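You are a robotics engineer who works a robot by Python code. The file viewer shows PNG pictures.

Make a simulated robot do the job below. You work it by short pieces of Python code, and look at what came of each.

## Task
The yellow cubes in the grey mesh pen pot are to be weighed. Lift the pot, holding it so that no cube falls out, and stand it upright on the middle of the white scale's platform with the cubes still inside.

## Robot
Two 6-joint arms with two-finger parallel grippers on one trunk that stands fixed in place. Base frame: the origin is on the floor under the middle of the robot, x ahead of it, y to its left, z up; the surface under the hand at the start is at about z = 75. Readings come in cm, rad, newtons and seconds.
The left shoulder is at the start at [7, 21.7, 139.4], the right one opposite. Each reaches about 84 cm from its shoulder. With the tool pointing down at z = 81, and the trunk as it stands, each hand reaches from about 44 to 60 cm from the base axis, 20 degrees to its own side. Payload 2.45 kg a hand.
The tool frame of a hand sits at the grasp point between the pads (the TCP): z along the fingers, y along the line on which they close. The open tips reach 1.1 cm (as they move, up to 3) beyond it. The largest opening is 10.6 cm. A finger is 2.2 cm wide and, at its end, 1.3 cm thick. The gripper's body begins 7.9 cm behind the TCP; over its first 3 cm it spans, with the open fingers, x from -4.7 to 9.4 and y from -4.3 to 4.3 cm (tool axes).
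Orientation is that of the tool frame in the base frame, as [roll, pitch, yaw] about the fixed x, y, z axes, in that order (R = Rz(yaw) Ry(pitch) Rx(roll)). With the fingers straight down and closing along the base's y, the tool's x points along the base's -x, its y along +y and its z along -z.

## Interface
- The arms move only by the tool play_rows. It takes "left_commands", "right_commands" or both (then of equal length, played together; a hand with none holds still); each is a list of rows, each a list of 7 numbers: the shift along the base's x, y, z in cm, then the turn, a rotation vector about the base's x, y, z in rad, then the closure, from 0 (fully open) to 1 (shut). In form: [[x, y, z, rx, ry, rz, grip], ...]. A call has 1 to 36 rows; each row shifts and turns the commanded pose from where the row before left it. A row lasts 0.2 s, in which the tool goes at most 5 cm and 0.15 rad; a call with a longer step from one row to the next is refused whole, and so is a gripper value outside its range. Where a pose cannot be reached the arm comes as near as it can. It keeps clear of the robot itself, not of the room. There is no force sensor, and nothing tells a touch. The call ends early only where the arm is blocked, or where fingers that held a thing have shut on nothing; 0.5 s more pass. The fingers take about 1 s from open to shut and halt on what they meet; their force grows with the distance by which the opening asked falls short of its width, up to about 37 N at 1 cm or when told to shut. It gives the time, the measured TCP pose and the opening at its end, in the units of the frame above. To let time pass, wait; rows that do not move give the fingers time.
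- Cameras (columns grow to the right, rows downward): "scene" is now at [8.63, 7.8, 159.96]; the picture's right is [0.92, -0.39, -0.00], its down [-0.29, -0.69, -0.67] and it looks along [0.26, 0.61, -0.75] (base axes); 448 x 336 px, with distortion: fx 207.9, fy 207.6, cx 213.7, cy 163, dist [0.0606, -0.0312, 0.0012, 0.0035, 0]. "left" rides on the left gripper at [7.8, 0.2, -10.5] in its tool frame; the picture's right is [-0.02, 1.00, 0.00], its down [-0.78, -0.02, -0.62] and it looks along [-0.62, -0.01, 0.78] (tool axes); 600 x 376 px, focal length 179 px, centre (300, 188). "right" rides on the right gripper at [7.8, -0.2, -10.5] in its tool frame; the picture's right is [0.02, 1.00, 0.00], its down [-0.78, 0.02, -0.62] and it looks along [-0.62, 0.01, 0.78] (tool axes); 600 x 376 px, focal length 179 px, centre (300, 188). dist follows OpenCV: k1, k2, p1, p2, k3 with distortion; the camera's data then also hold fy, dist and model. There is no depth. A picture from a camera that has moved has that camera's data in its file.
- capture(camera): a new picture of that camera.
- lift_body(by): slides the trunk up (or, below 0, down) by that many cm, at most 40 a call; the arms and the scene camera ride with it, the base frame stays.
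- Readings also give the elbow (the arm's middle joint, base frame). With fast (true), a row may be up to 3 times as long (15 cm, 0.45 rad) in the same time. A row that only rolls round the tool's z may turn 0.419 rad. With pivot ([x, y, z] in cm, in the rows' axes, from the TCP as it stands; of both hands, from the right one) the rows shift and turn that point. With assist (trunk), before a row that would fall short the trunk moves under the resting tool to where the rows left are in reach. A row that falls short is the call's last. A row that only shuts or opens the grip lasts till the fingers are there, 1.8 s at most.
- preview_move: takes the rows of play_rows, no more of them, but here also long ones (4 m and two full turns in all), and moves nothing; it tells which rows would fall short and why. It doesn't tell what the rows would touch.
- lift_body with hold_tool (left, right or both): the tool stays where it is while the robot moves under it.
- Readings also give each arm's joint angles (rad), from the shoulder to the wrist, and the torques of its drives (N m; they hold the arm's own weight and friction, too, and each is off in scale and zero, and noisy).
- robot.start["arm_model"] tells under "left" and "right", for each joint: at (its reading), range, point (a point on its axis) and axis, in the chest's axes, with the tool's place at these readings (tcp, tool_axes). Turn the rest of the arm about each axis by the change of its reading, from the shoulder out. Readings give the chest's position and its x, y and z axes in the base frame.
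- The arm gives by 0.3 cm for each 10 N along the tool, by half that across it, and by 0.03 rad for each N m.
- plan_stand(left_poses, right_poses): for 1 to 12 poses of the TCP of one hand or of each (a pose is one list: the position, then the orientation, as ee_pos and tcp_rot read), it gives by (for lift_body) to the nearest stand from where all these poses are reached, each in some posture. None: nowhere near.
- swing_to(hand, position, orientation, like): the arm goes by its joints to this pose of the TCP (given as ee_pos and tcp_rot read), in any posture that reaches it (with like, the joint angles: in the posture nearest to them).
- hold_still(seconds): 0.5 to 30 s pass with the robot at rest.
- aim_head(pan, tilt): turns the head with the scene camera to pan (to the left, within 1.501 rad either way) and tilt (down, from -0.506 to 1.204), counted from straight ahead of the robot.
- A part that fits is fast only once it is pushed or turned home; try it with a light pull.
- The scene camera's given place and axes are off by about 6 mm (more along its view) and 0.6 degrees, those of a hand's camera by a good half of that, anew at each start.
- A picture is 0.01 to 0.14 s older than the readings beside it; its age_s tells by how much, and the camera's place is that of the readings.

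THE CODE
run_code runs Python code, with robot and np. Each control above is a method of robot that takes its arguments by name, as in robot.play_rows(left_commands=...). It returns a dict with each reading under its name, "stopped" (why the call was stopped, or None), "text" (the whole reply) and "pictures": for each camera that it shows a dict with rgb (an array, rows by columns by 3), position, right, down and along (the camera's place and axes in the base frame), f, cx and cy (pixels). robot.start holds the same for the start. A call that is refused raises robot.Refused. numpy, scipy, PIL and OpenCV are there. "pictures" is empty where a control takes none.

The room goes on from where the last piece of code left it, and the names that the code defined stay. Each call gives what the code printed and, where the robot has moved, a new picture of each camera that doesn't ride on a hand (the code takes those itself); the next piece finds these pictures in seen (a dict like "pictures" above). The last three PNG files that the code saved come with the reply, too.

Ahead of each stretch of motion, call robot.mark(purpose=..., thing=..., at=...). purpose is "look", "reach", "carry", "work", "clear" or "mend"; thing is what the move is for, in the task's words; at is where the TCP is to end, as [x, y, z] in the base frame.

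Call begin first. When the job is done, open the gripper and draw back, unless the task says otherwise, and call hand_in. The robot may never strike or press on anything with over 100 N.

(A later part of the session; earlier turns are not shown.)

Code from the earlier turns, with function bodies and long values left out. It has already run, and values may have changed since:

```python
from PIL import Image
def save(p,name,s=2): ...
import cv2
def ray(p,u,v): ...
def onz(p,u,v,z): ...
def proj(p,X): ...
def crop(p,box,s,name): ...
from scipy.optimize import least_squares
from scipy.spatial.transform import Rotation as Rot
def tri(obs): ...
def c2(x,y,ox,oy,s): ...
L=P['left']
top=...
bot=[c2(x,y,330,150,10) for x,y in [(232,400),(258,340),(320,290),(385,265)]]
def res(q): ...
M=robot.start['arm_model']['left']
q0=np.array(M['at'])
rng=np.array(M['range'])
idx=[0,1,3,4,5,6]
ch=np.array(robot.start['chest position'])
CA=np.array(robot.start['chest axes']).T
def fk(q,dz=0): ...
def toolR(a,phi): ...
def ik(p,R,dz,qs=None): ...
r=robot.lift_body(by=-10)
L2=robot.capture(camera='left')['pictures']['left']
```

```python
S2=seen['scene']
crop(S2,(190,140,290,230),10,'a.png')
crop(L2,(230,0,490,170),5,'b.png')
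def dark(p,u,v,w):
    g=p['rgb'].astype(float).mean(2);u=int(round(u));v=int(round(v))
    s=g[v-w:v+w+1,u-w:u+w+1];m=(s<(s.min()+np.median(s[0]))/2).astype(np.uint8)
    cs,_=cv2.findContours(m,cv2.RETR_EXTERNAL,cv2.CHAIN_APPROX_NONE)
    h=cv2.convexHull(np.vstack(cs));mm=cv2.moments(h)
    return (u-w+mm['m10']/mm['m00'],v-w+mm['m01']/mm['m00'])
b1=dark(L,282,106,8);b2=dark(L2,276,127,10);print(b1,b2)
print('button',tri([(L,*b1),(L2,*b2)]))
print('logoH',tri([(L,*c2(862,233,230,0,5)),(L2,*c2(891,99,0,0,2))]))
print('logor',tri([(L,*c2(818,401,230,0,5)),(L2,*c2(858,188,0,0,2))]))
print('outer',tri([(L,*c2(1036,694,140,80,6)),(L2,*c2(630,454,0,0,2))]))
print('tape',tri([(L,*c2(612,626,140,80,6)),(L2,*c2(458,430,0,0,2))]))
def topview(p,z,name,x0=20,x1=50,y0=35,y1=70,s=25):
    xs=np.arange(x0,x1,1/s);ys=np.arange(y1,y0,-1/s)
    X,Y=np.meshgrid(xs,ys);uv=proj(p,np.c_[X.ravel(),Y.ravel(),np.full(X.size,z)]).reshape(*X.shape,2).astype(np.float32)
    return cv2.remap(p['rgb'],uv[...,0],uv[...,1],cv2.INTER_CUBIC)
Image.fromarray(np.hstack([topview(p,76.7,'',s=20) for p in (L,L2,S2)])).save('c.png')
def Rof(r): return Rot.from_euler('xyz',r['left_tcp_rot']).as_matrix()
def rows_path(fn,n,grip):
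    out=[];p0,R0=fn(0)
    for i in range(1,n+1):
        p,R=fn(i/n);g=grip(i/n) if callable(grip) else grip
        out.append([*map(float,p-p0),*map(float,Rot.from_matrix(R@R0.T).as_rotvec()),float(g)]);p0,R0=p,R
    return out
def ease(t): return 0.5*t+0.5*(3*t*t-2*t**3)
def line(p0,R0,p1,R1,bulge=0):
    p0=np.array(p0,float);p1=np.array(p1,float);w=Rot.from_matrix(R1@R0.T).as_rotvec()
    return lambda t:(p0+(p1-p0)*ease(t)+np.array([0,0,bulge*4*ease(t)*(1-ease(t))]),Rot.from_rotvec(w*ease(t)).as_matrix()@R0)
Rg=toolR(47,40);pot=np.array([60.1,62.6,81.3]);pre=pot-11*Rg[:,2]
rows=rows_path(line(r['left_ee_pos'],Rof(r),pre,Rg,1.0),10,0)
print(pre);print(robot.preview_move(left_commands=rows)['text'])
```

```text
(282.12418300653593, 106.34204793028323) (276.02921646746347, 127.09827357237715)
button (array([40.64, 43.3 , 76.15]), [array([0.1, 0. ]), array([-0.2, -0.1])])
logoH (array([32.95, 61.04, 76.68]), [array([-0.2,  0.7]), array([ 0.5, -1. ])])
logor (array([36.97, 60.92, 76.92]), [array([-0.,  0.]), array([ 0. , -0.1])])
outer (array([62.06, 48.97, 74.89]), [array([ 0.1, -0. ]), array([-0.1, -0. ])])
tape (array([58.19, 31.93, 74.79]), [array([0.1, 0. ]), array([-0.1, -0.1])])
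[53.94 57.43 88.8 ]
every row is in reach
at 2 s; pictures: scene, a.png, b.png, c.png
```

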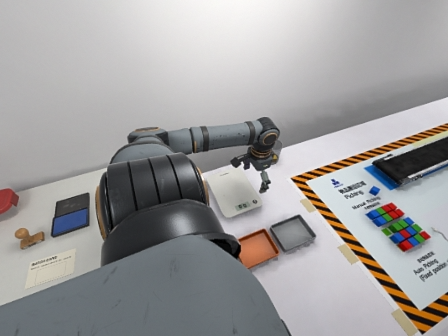

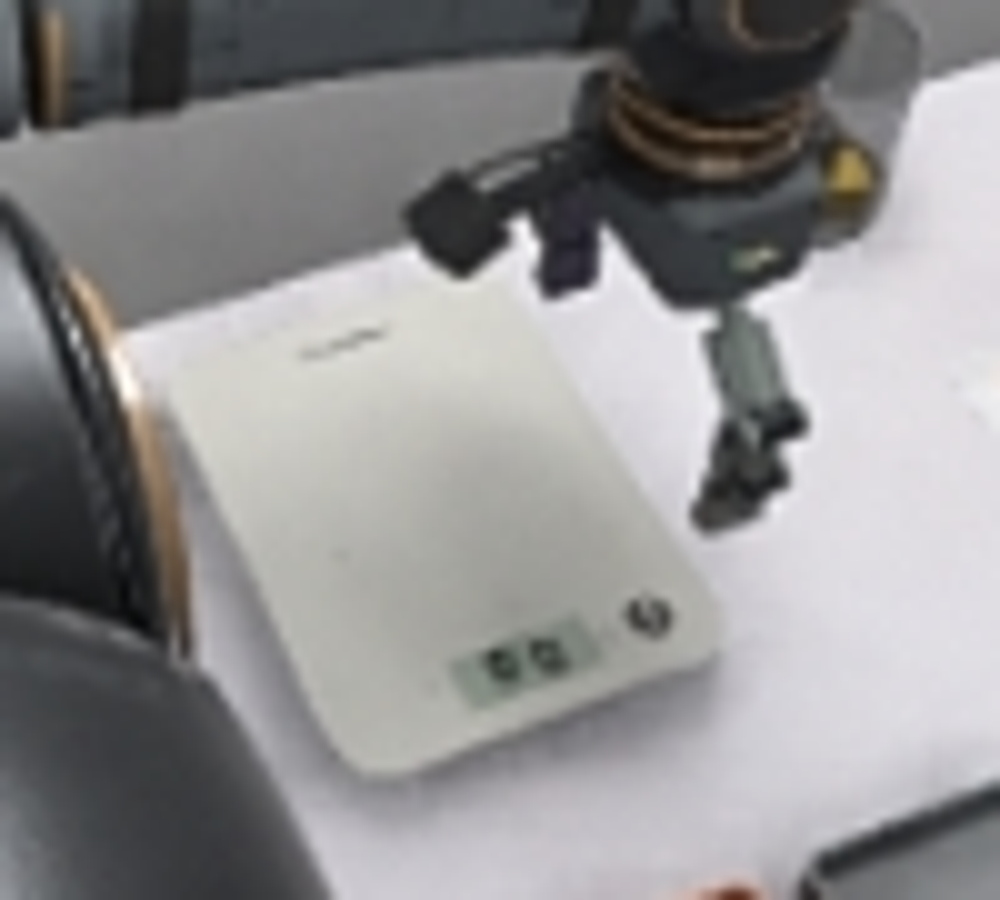

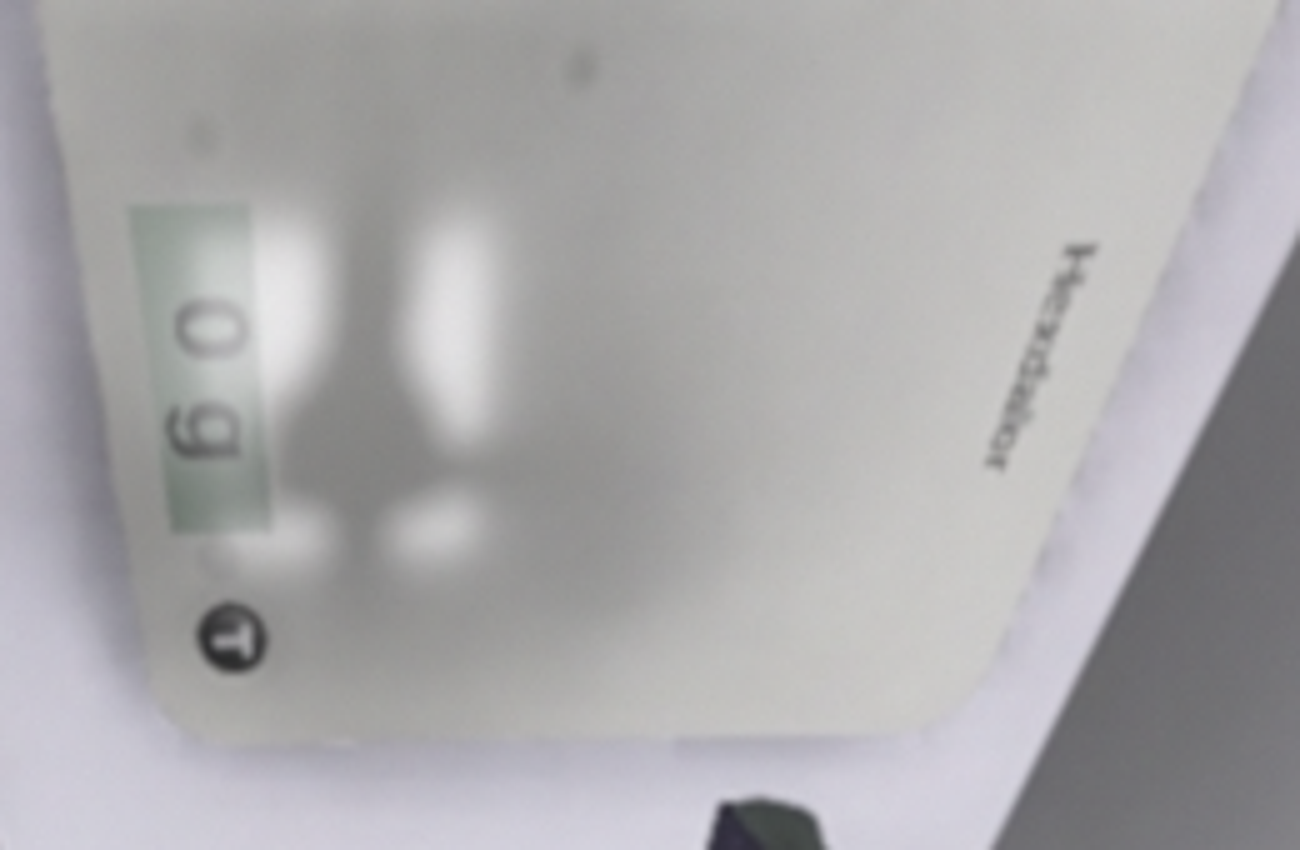

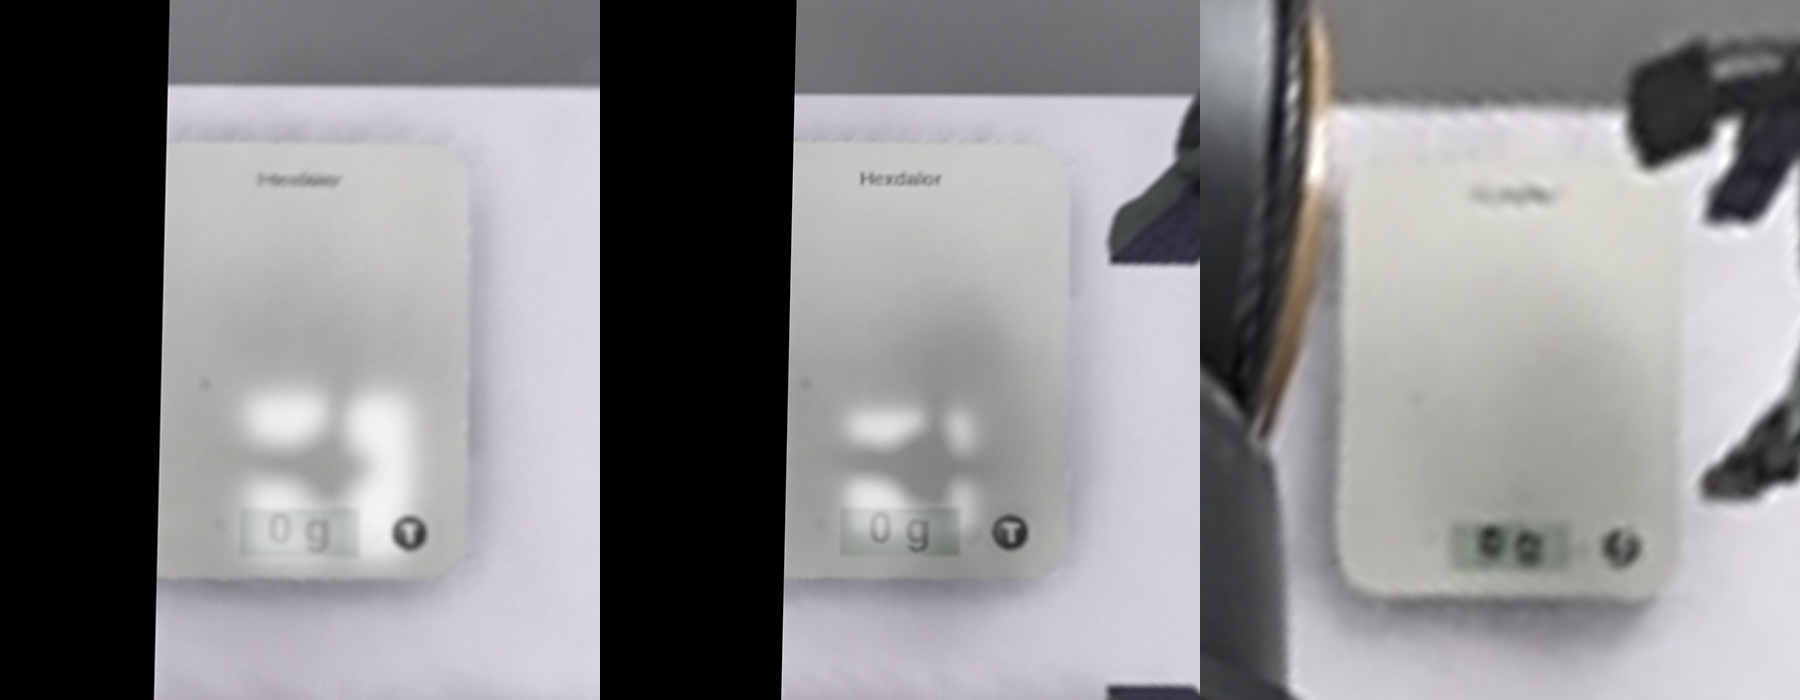

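```python
robot.mark(purpose="reach",thing="grey mesh pen pot",at=[60.1,62.6,81.3])
r=robot.play_rows(left_commands=rows);print(r['text'])
L3=robot.capture(camera='left')['pictures']['left'];save(L3,'a.png',2)
def overlay(p,c,z0,h,r0,r1,box,s,name):
    im=np.array(Image.fromarray(p['rgb']).crop(box).resize(((box[2]-box[0])*s,(box[3]-box[1])*s),Image.BICUBIC))
    th=np.linspace(0,2*np.pi,40)
    for z,rr in((z0,r0),(z0+h,r1)):
        for u,v in proj(p,np.c_[c[0]+rr*np.cos(th),c[1]+rr*np.sin(th),np.full(40,z)]):
            cv2.circle(im,(int((u+.5-box[0])*s),int((v+.5-box[1])*s)),2,(255,0,0),-1)
    Image.fromarray(im).save(name)
overlay(L3,[60.1,62.6],74.9,9.5,3.85,3.97,(200,50,400,230),6,'b.png')
```

```text
time_s: 4.5
left_ee_pos: [53.77, 57.44, 88.73]
left_tcp_rot: [-3.139, 0.826, -2.44]
left_width: 10.62
left_joint angles: [-0.014, 0.791, 0.0, 1.473, 0.19, -0.862, 0.881]
left_joint torques: [8.02, 10.72, 0.64, 8.21, -0.73, 0.57, 0.0]
left_elbow: [9.69, 42.58, 108.62]
right_ee_pos: [53.21, -21.53, 92.75]
right_tcp_rot: [-3.14, -0.002, -3.141]
right_width: 10.58
right_joint angles: [0.44, 0.0, 0.0, 1.56, -0.002, -1.998, 0.0]
right_joint torques: [14.17, -0.68, -0.62, 6.35, -0.02, -0.12, 0.01]
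right_elbow: [22.3, -21.73, 103.93]
left joints allow a turn about the tool's z of: [3.84, -2.094]
trunk travel left (down, up): [-76.7, 17.3]
chest position: [0.38, 0.15, 129.42]
chest axes: [[1.0, 0.0, -0.0026], [0.0, 1.0, -0.0011], [0.0026, 0.0011, 1.0]]
head pan, tilt: [1.169, 0.84]
at 5 s; pictures: scene, a.png, b.png
```

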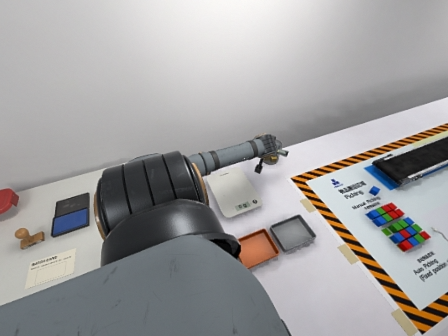

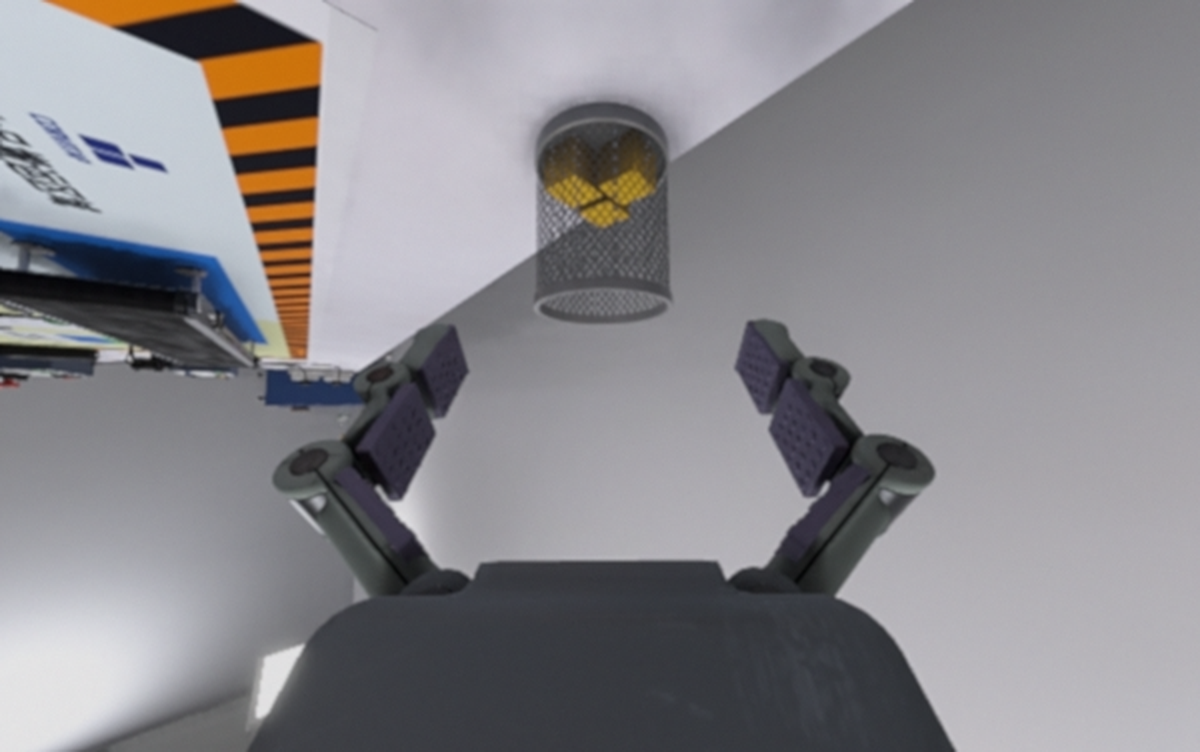

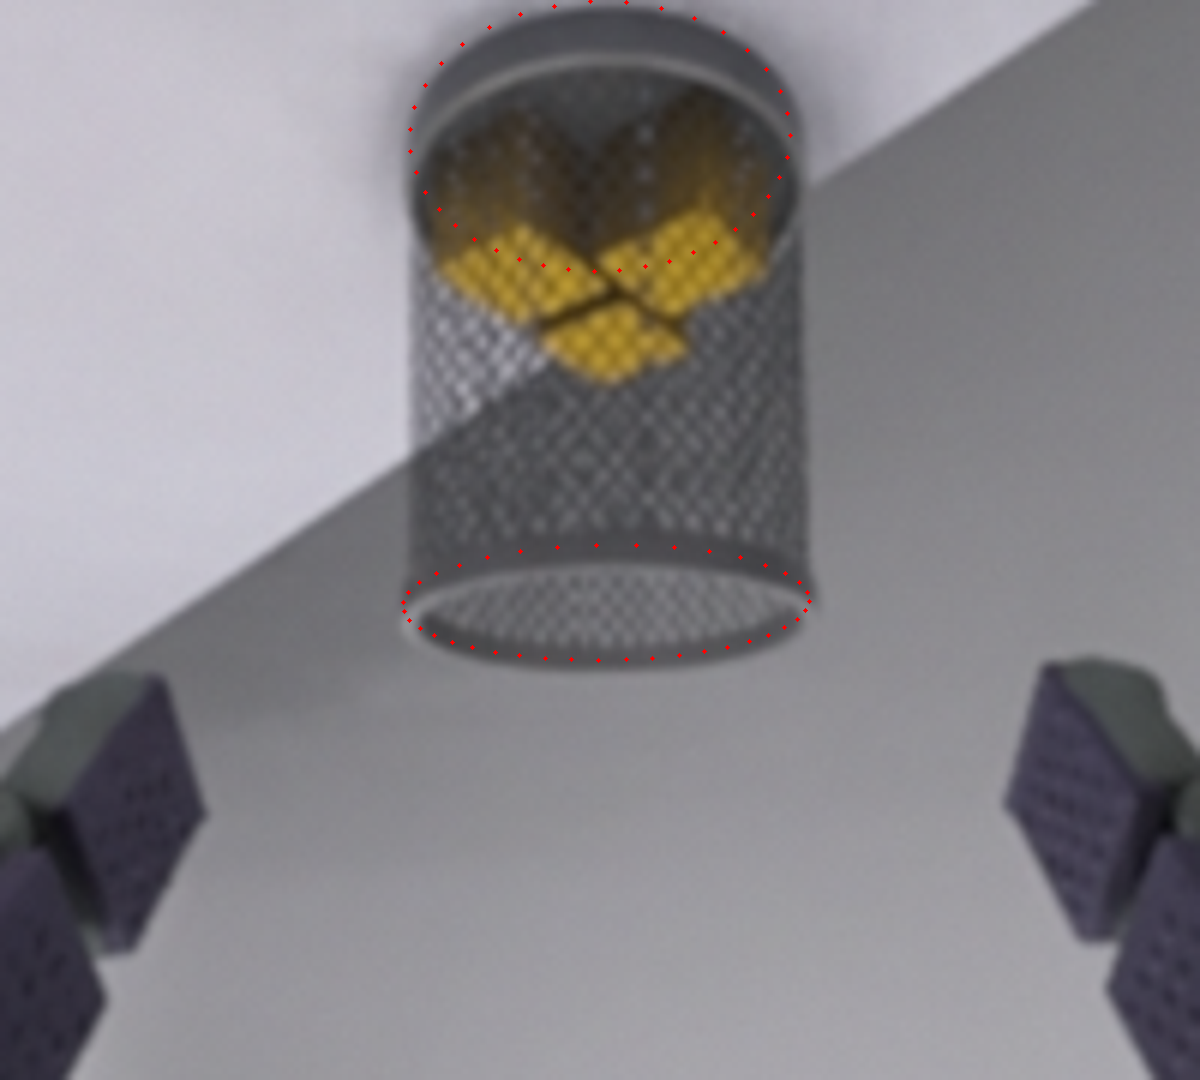

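```python
top3=[c2(x,y,200,50,6) for x,y in [(402,620),(450,653),(520,668),(600,672),(700,665),(780,643),(817,605)]]
near3=[c2(x,y,200,50,6) for x,y in [(520,570),(610,562),(700,566)]]
bot3=[c2(x,y,200,50,6) for x,y in [(412,140),(445,72),(520,24),(610,7),(700,25),(770,72),(800,135)]]
def res(q):
    cx,cy,r0,rt,h,z0=q
    d=lambda p,uv,z:np.linalg.norm(onz(p,*uv,z)[:2]-[cx,cy])
    return [d(L3,uv,z0+h)-rt for uv in top3]+[d(L3,uv,z0+h)-(rt-.25) for uv in near3]+[d(L3,uv,z0)-r0 for uv in bot3]+[d(L,uv,z0+h-.3)-(rt-.1) for uv in top]+[d(L,uv,z0+.2)-r0 for uv in bot]
s=least_squares(res,[60,63,4,4,10,75]);print(s.x,s.fun)
Rt=Rof(r);pt=np.array(r['left_ee_pos'])
for uv,y in [((750,322),5.31),((736,367),5.31),((760,412),5.31),((783,372),5.31),((770,428),5.31),((805,495),5.31),((454,326),-5.31),((468,371),-5.31),((443,417),-5.31),((435,432),-5.31),((400,499),-5.31)]:
    o=Rt.T@(L3['position']-pt);d=Rt.T@ray(L3,*c2(*uv,0,0,2));print(uv,o+d*(y-o[1])/d[1])
```

```text
[60.01 62.61  3.92  4.08  9.53 75.13] [-0.04 -0.05  0.06  0.04  0.02 -0.12 -0.03 -0.02  0.02  0.05 -0.05 -0.06 -0.04  0.01 -0.01 -0.    0.05 -0.04  0.07  0.08 -0.07  0.01  0.01  0.04  0.01 -0.06
 -0.01  0.05  0.03  0.03]
(750, 322) [0.9  5.31 0.92]
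(736, 367) [-1.27  5.31  1.09]
(760, 412) [-1.16  5.31 -1.63]
(783, 372) [ 0.92  5.31 -2.08]
(770, 428) [-1.05  5.31 -2.48]
(805, 495) [-0.99  5.31 -4.98]
(454, 326) [ 1.16 -5.31  0.56]
(468, 371) [-0.84 -5.31  0.55]
(443, 417) [-0.69 -5.31 -2.13]
(435, 432) [-0.66 -5.31 -2.82]
(400, 499) [-0.59 -5.31 -5.23]
at 5 s; pictures: none, as the robot has not moved
```

```python
grasp=np.array([60.08,62.62,81.4])-0.2*Rg[:,2]
rows=rows_path(line(pre,Rg,grasp,Rg),7,0)
print(robot.preview_move(left_commands=rows)['text'])
robot.mark(purpose="reach",thing="grey mesh pen pot",at=[float(v) for v in grasp])
r=robot.play_rows(left_commands=rows);print(r['stopped'],r['left_ee_pos'],r['left_tcp_rot'],r['left_width'])
L4=robot.capture(camera='left')['pictures']['left'];save(L4,'a.png',2)
if r['stopped'] is None and np.linalg.norm(np.array(r['left_ee_pos'])-grasp)<0.5:
    G=0.33
    r=robot.play_rows(left_commands=[[0,0,0,0,0,0,G]]);print(r['text'])
    L5=robot.capture(camera='left')['pictures']['left'];overlay(L5,[60.03,62.61],75.05,9.6,3.92,4.08,(100,0,500,376),3,'b.png')
```

```text
every row is in reach
None [59.92, 62.32, 81.39] [-3.136, 0.825, -2.443] 10.62
time_s: 8.2
left_ee_pos: [59.98, 62.3, 81.42]
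left_tcp_rot: [-3.138, 0.821, -2.44]
left_width: 7.92
left_joint angles: [0.464, 0.569, 0.0, 0.695, 0.138, -0.496, 0.522]
left_joint torques: [11.66, 10.55, 0.41, 10.72, -0.33, 0.86, -0.02]
left_elbow: [20.93, 37.84, 108.79]
right_ee_pos: [53.26, -21.5, 92.73]
right_tcp_rot: [-3.14, -0.002, -3.141]
right_width: 10.58
right_joint angles: [0.438, 0.0, 0.0, 1.562, -0.002, -1.998, 0.0]
right_joint torques: [13.65, -0.18, -0.61, 7.09, -0.01, -0.18, -0.04]
right_elbow: [22.3, -21.73, 103.93]
left joints allow a turn about the tool's z of: [3.491, -2.443]
trunk travel left (down, up): [-76.7, 17.3]
chest position: [0.45, 0.15, 129.39]
chest axes: [[1.0, -0.0001, -0.0034], [0.0, 1.0, -0.0013], [0.0034, 0.0013, 1.0]]
head pan, tilt: [1.169, 0.84]
at 8 s; pictures: scene, a.png, b.png
```

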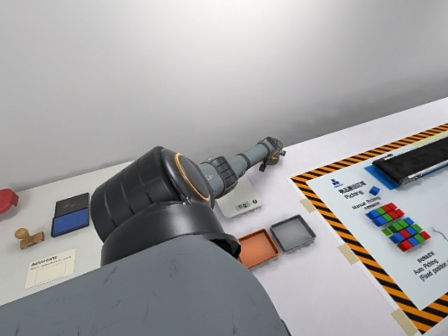

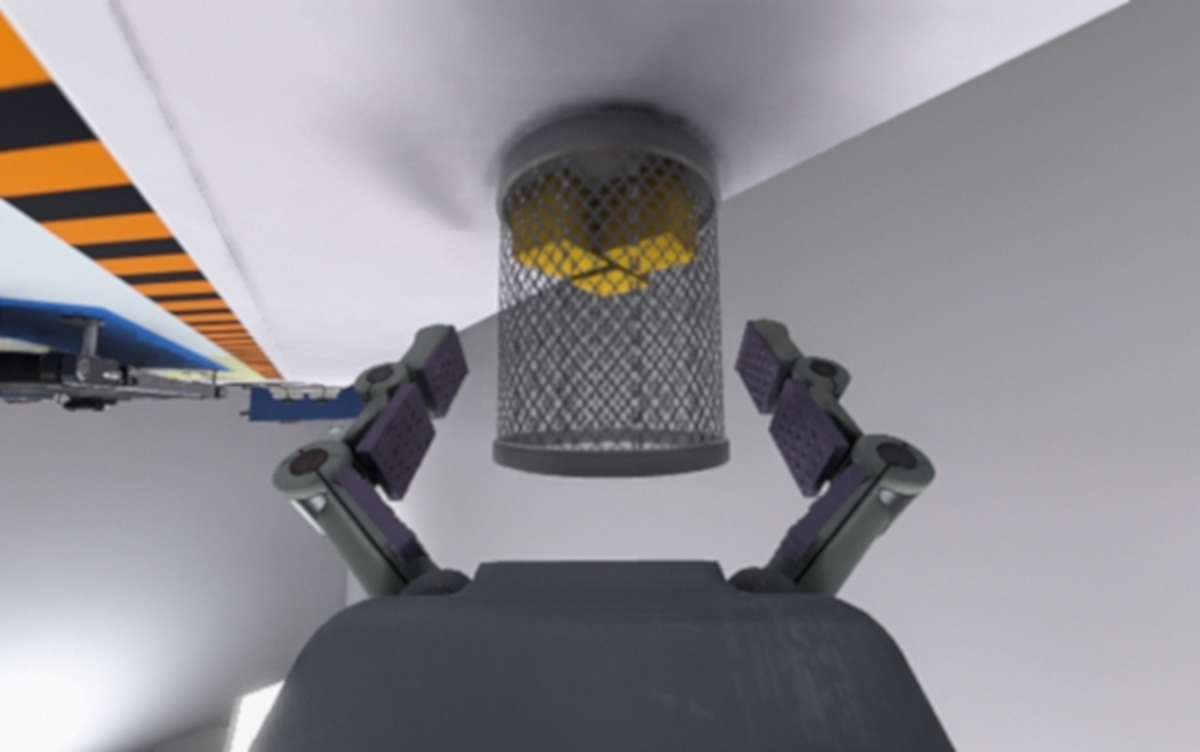

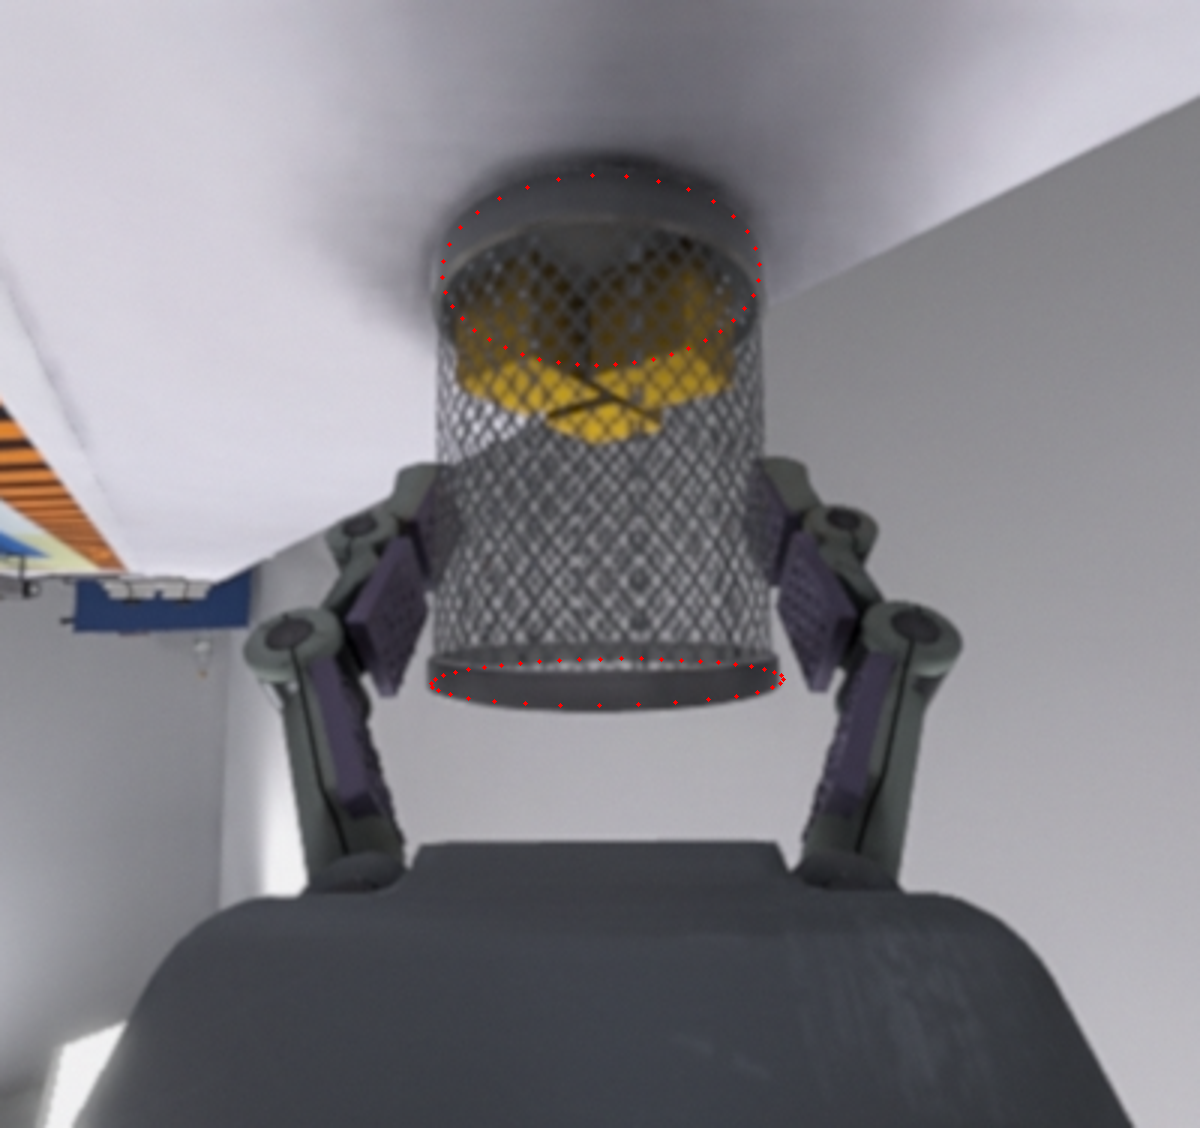

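```python
z_grasp=r['left_ee_pos'][2]
hover=np.array([35.0,52.05,85.0])
B=[grasp,grasp+[0,0,9.5],hover+[1,0.4,4.5],hover]
tt=np.linspace(0,1,400)[:,None]
C=(1-tt)**3*B[0]+3*(1-tt)**2*tt*B[1]+3*(1-tt)*tt**2*B[2]+tt**3*B[3]
sl=np.r_[0,np.cumsum(np.linalg.norm(np.diff(C,axis=0),axis=1))];sl/=sl[-1]
def carry(t):
    e=0.2*t+0.8*(3*t*t-2*t**3)
    p=np.array([np.interp(e,sl,C[:,k]) for k in range(3)])
    f=(p[0]-grasp[0])/(hover[0]-grasp[0])
    return p,toolR(47,40+25*f)
rows=rows_path(carry,20,G)
q=np.array(r['left_joint angles'])
for i in range(0,21,2):
    p,R=carry(i/20);q,e=ik(p,R,-10,q);print(p,q,round(e,2))
pv=robot.preview_move(left_commands=rows)['text'];print(pv)
if 'every row is in reach' in pv:
    robot.mark(purpose="carry",thing="grey mesh pen pot",at=[35.0,52.05,83.1])
    r=robot.play_rows(left_commands=rows);print(r['text'])
    L6=robot.capture(camera='left')['pictures']['left'];save(L6,'a.png',2)
```

```text
[59.97 62.53 81.54] [ 0.51  0.56  0.    0.63  0.14 -0.47  0.49] 0.0
[59.8  62.46 82.84] [ 0.45  0.58  0.    0.74  0.15 -0.54  0.52] 0.0
[58.62 61.96 84.98] [ 0.34  0.63  0.    0.96  0.15 -0.66  0.62] 0.0
[55.98 60.85 86.83] [ 0.18  0.69  0.    1.2   0.13 -0.79  0.79] 0.0
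[52.44 59.36 87.97] [ 0.01  0.76  0.    1.42  0.11 -0.91  0.99] 0.0
[48.48 57.7  88.49] [-0.16  0.85  0.    1.61  0.08 -1.02  1.2 ] 0.0
[44.5  56.03 88.48] [-0.32  0.92  0.    1.76  0.06 -1.11  1.41] 0.0
[40.82 54.48 88.03] [-0.45  0.98  0.    1.87  0.03 -1.18  1.58] 0.0
[37.76 53.2  87.2 ] [-0.54  0.98  0.    1.94 -0.02 -1.24  1.7 ] 0.0
[35.7  52.34 86.06] [-0.58  0.94  0.    1.96 -0.07 -1.26  1.74] 0.0
[35.   52.05 85.  ] [-0.58  0.88  0.    1.95 -0.12 -1.26  1.72] 0.0
every row is in reach
time_s: 12.6
left_ee_pos: [34.88, 51.83, 85.04]
left_tcp_rot: [3.14, 0.823, -2.007]
left_width: 7.92
left_joint angles: [-0.593, 0.888, 0.0, 1.963, -0.124, -1.269, 1.737]
left_joint torques: [2.76, 8.29, 0.5, 7.48, -1.21, -0.09, -0.06]
left_elbow: [-1.1, 44.68, 112.39]
right_ee_pos: [53.24, -21.52, 92.74]
right_tcp_rot: [-3.14, -0.002, -3.141]
right_width: 10.58
right_joint angles: [0.442, 0.0, 0.0, 1.557, -0.002, -1.997, 0.0]
right_joint torques: [13.66, -0.79, -0.51, 6.73, -0.04, -0.05, 0.0]
right_elbow: [22.32, -21.69, 103.77]
left joints allow a turn about the tool's z of: [4.712, -1.222]
trunk travel left (down, up): [-76.7, 17.3]
chest position: [0.24, 0.16, 129.48]
chest axes: [[1.0, 0.0, -0.0023], [0.0, 1.0, -0.0012], [0.0023, 0.0012, 1.0]]
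head pan, tilt: [1.169, 0.84]
at 13 s; pictures: scene, a.png
```

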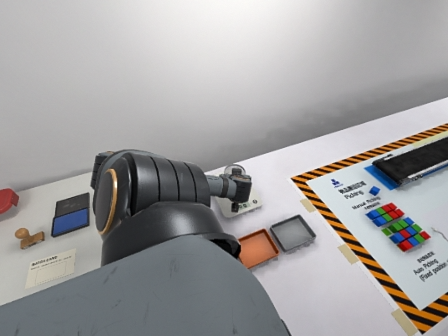

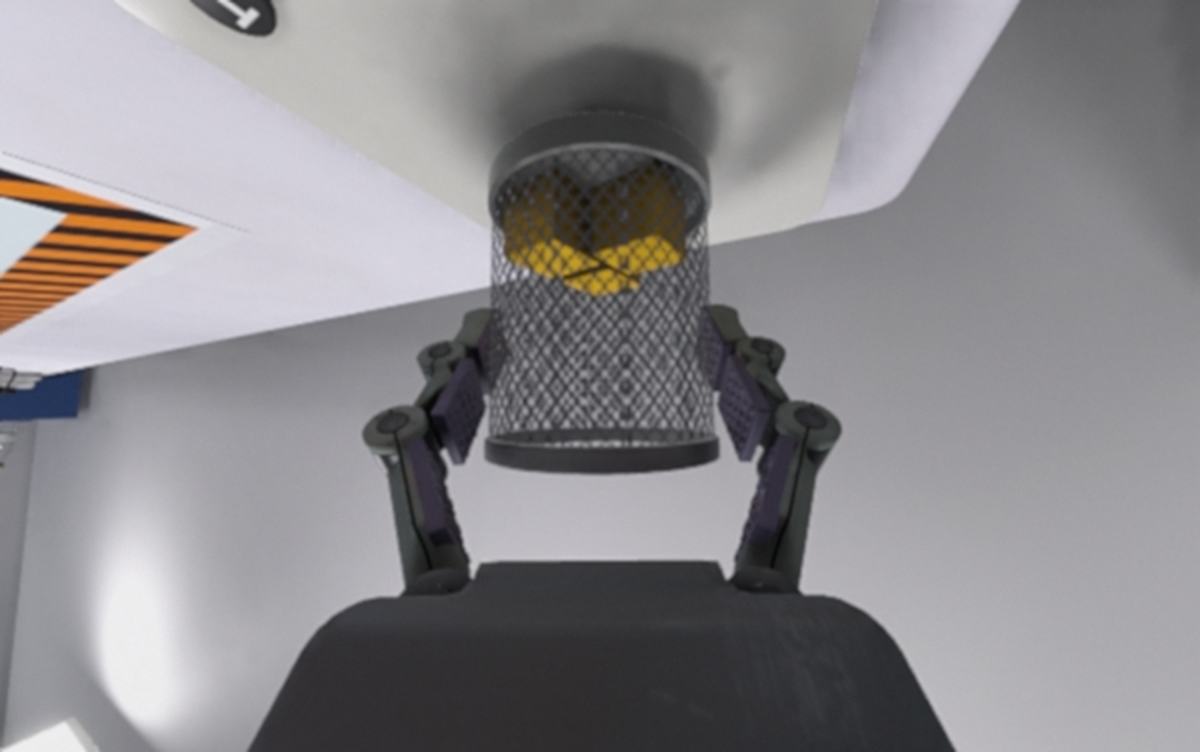

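```python
Image.fromarray(np.hstack([topview(L6,z,'',s=20) for z in (76.4,76.8)]+[topview(L2,76.8,'',s=20)])).save('c.png')
for z in (76.2,76.5,76.8,77.1):
    print(z,[onz(L6,*c2(*uv,0,0,2),z)[:2] for uv in [(150,20),(350,148),(480,226),(877,5),(850,105),(828,190),(720,242),(780,229),(228,4)]])
print(tri([(L2,*c2(630,454,0,0,2)),(L6,*c2(199,229,0,0,2)),(L3,*c2(322,42,0,0,2))]))
crop(L6,(60,0,180,50),10,'a.png');crop(L2,(255,110,300,145),20,'b.png')
```

```text
76.2 [array([43.75, 42.92]), array([44.07, 48.09]), array([44.08, 55.13]), array([26.39, 51.16]), array([26.43, 54.67]), array([26.45, 60.27]), array([31.98, 63.74]), array([28.52, 63.61]), array([41.41, 43.66])]
76.5 [array([43.33, 42.84]), array([43.64, 47.86]), array([43.65, 54.69]), array([26.48, 50.84]), array([26.51, 54.25]), array([26.53, 59.69]), array([31.91, 63.06]), array([28.54, 62.93]), array([41.06, 43.56])]
76.8 [array([42.92, 42.76]), array([43.22, 47.63]), array([43.22, 54.26]), array([26.56, 50.52]), array([26.6 , 53.83]), array([26.61, 59.1 ]), array([31.83, 62.37]), array([28.56, 62.25]), array([40.71, 43.46])]
77.1 [array([42.5 , 42.68]), array([42.79, 47.4 ]), array([42.8 , 53.83]), array([26.65, 50.2 ]), array([26.68, 53.41]), array([26.7 , 58.52]), array([31.75, 61.69]), array([28.59, 61.57]), array([40.36, 43.36])]
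(array([62.1 , 49.05, 74.89]), [array([0.3, 0.1]), array([-0.2, -0.1]), array([-0.7, -0.8])])
at 13 s; pictures: c.png, a.png, b.png
```

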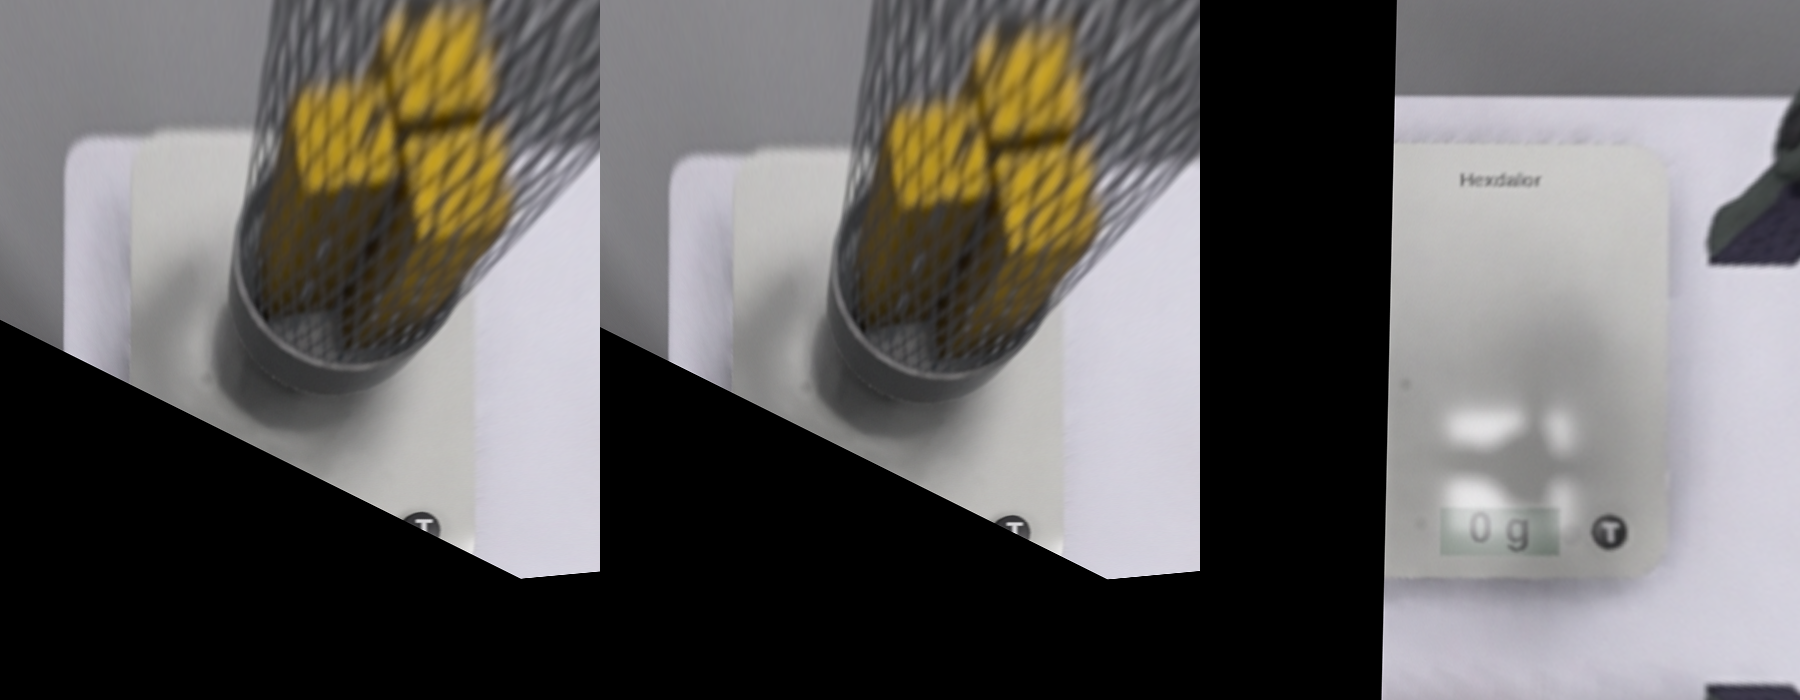

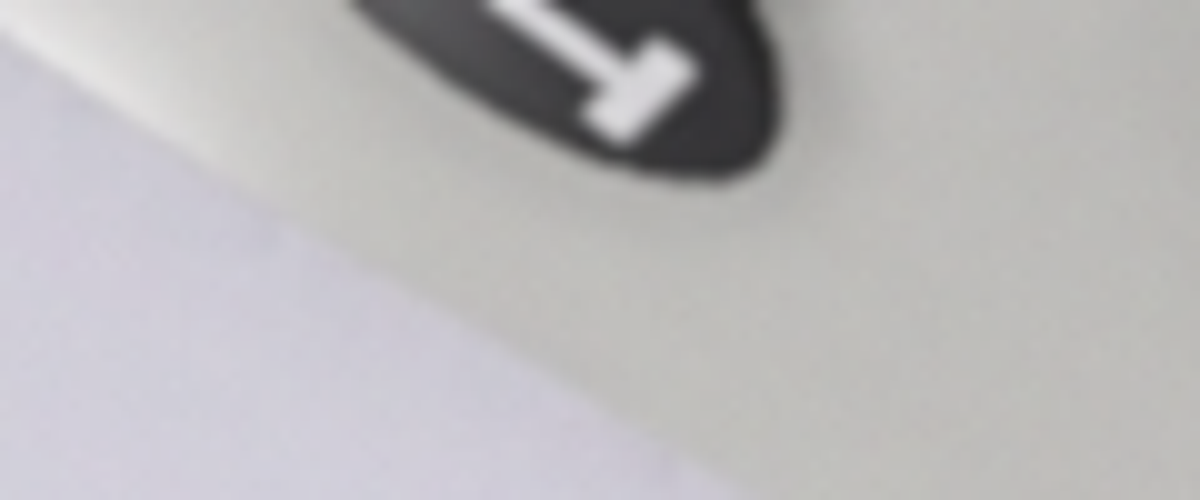

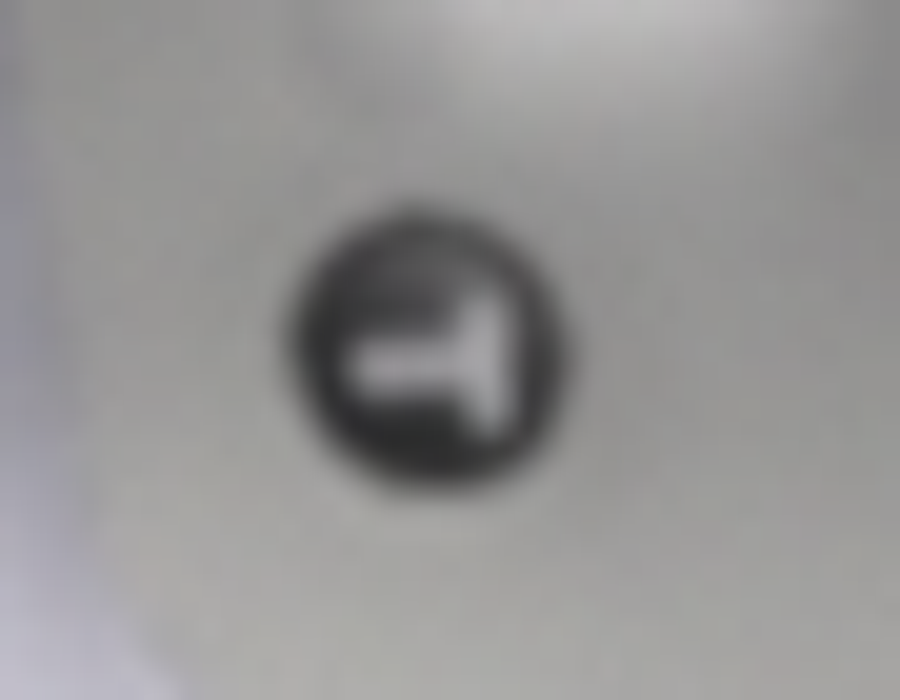

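```python
robot.mark(purpose="carry",thing="grey mesh pen pot",at=[35.0,52.1,83.05])
rows=[[0.05,0.12,-0.7,0,0,0,G],[0.05,0.12,-0.6,0,0,0,G],[0,0,-0.35,0,0,0,G],[0,0,-0.2,0,0,0,G],[0,0,-0.15,0,0,0,G]]
r=robot.play_rows(left_commands=rows);print(r['text'])
L7=robot.capture(camera='left')['pictures']['left'];save(L7,'a.png',2)
S7=robot.capture(camera='scene')['pictures']['scene'];crop(S7,(200,150,280,230),12,'b.png')
```

```text
time_s: 14.0
left_ee_pos: [34.98, 52.05, 83.34]
left_tcp_rot: [-3.139, 0.823, -2.006]
left_width: 7.92
left_joint angles: [-0.553, 0.799, 0.0, 1.895, -0.18, -1.216, 1.682]
left_joint torques: [1.29, 7.09, 0.31, 6.91, -0.54, -0.02, 0.01]
left_elbow: [-1.7, 42.96, 110.25]
right_ee_pos: [53.2, -21.57, 92.74]
right_tcp_rot: [-3.14, -0.002, -3.141]
right_width: 10.58
right_joint angles: [0.442, 0.0, 0.0, 1.555, -0.002, -1.995, 0.0]
right_joint torques: [14.61, -0.59, -0.61, 6.34, 0.0, -0.05, -0.02]
right_elbow: [22.37, -21.43, 103.89]
left joints allow a turn about the tool's z of: [4.538, -1.222]
trunk travel left (down, up): [-76.7, 17.3]
chest position: [0.14, -0.02, 129.37]
chest axes: [[1.0, 0.0001, -0.0016], [-0.0001, 1.0, -0.0005], [0.0016, 0.0005, 1.0]]
head pan, tilt: [1.169, 0.84]
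at 14 s; pictures: scene, a.png, b.png
```

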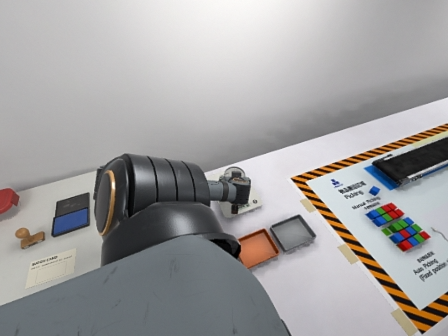

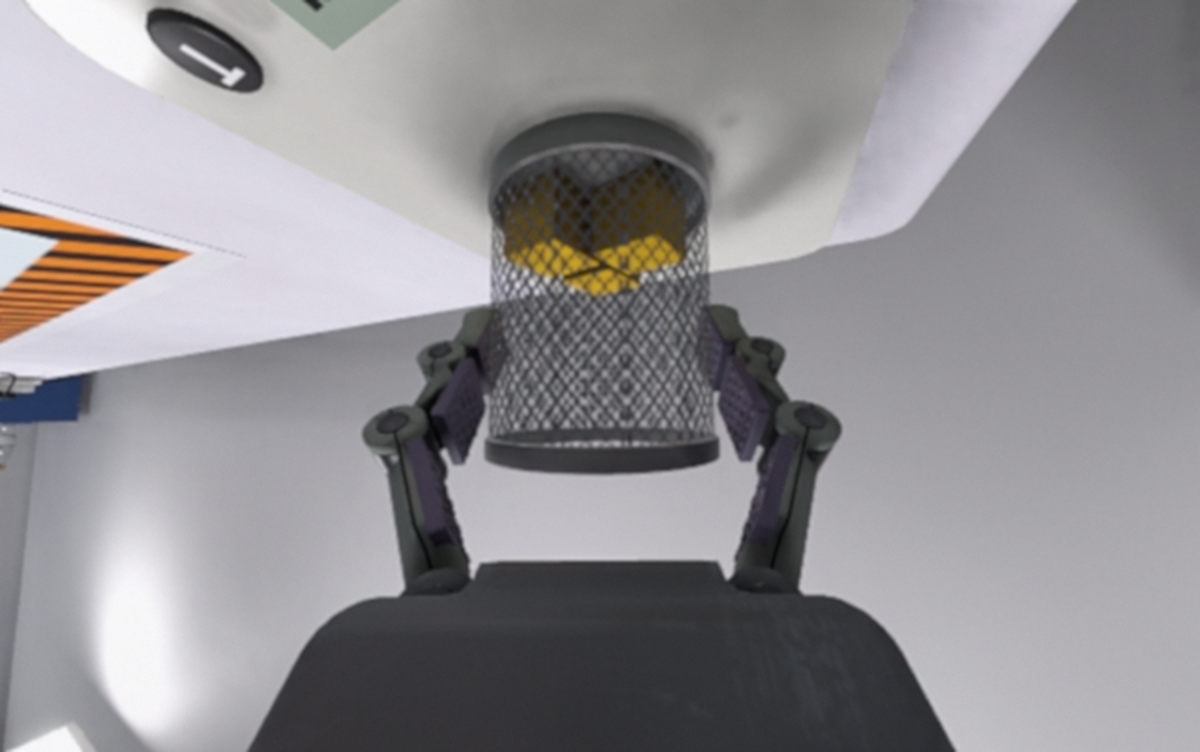

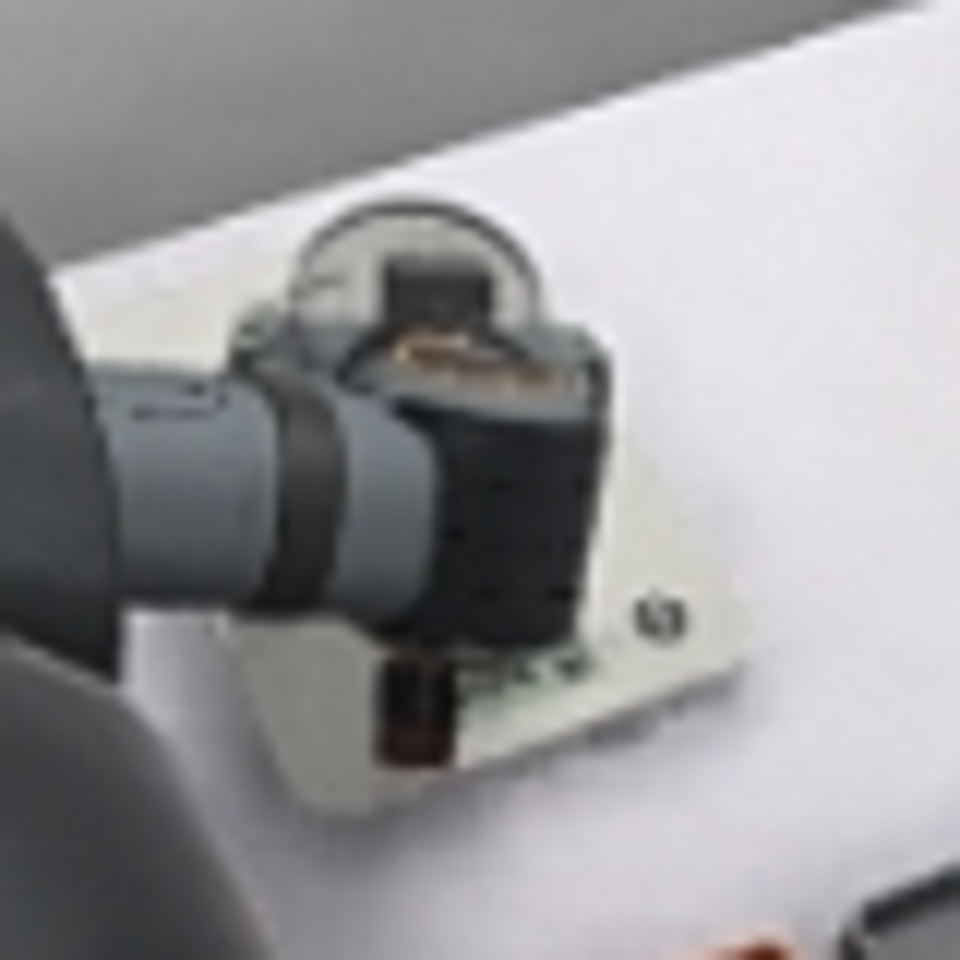

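```python
Rp=toolR(47,65);p0=np.array(r['left_ee_pos']);p1=p0-12.5*Rp[:,2]
rows=[[0,0,0,0,0,0,0.0]]+rows_path(line(p0,Rp,p1,Rp),7,0)
q=np.array(r['left_joint angles'])
for f in (.33,.66,1):
    q,e=ik(p0+f*(p1-p0),Rp,-10,q);print(q,round(e,2))
pv=robot.preview_move(left_commands=rows)['text'];print(pv)
if 'every row is in reach' in pv:
    robot.mark(purpose="clear",thing="grey mesh pen pot",at=[float(v) for v in p1])
    r=robot.play_rows(left_commands=rows);print(r['text'])
    L8=robot.capture(camera='left')['pictures']['left'];save(L8,'a.png',2)
    S8=robot.capture(camera='scene')['pictures']['scene'];crop(S8,(190,150,290,240),10,'b.png')
    Image.fromarray(topview(L8,76.7,'',s=25)).save('c.png')
```

```text
[-0.63  0.86  0.    2.05 -0.16 -1.34  1.74] 0.0
[-0.69  0.92  0.    2.2  -0.14 -1.45  1.79] 0.0
[-0.73  0.95  0.    2.34 -0.14 -1.58  1.82] 0.0
every row is in reach
time_s: 17.4
left_ee_pos: [31.19, 43.94, 91.57]
left_tcp_rot: [-3.139, 0.823, -2.006]
left_width: 10.55
left_joint angles: [-0.737, 0.96, 0.0, 2.337, -0.143, -1.571, 1.834]
left_joint torques: [1.2, 6.17, 0.76, 7.37, -0.92, -0.17, 0.06]
left_elbow: [-2.67, 46.04, 115.03]
right_ee_pos: [53.23, -21.54, 92.75]
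right_tcp_rot: [-3.14, -0.002, -3.141]
right_width: 10.58
right_joint angles: [0.442, 0.0, 0.0, 1.555, -0.002, -1.997, 0.0]
right_joint torques: [13.97, -0.23, -0.85, 6.32, -0.03, -0.1, -0.02]
right_elbow: [22.37, -21.43, 103.89]
left joints allow a turn about the tool's z of: [4.712, -1.222]
trunk travel left (down, up): [-76.7, 17.3]
chest position: [0.19, 0.02, 129.36]
chest axes: [[1.0, 0.0, -0.002], [0.0, 1.0, -0.0008], [0.002, 0.0008, 1.0]]
head pan, tilt: [1.169, 0.84]
at 17 s; pictures: scene, a.png, b.png, c.png
```

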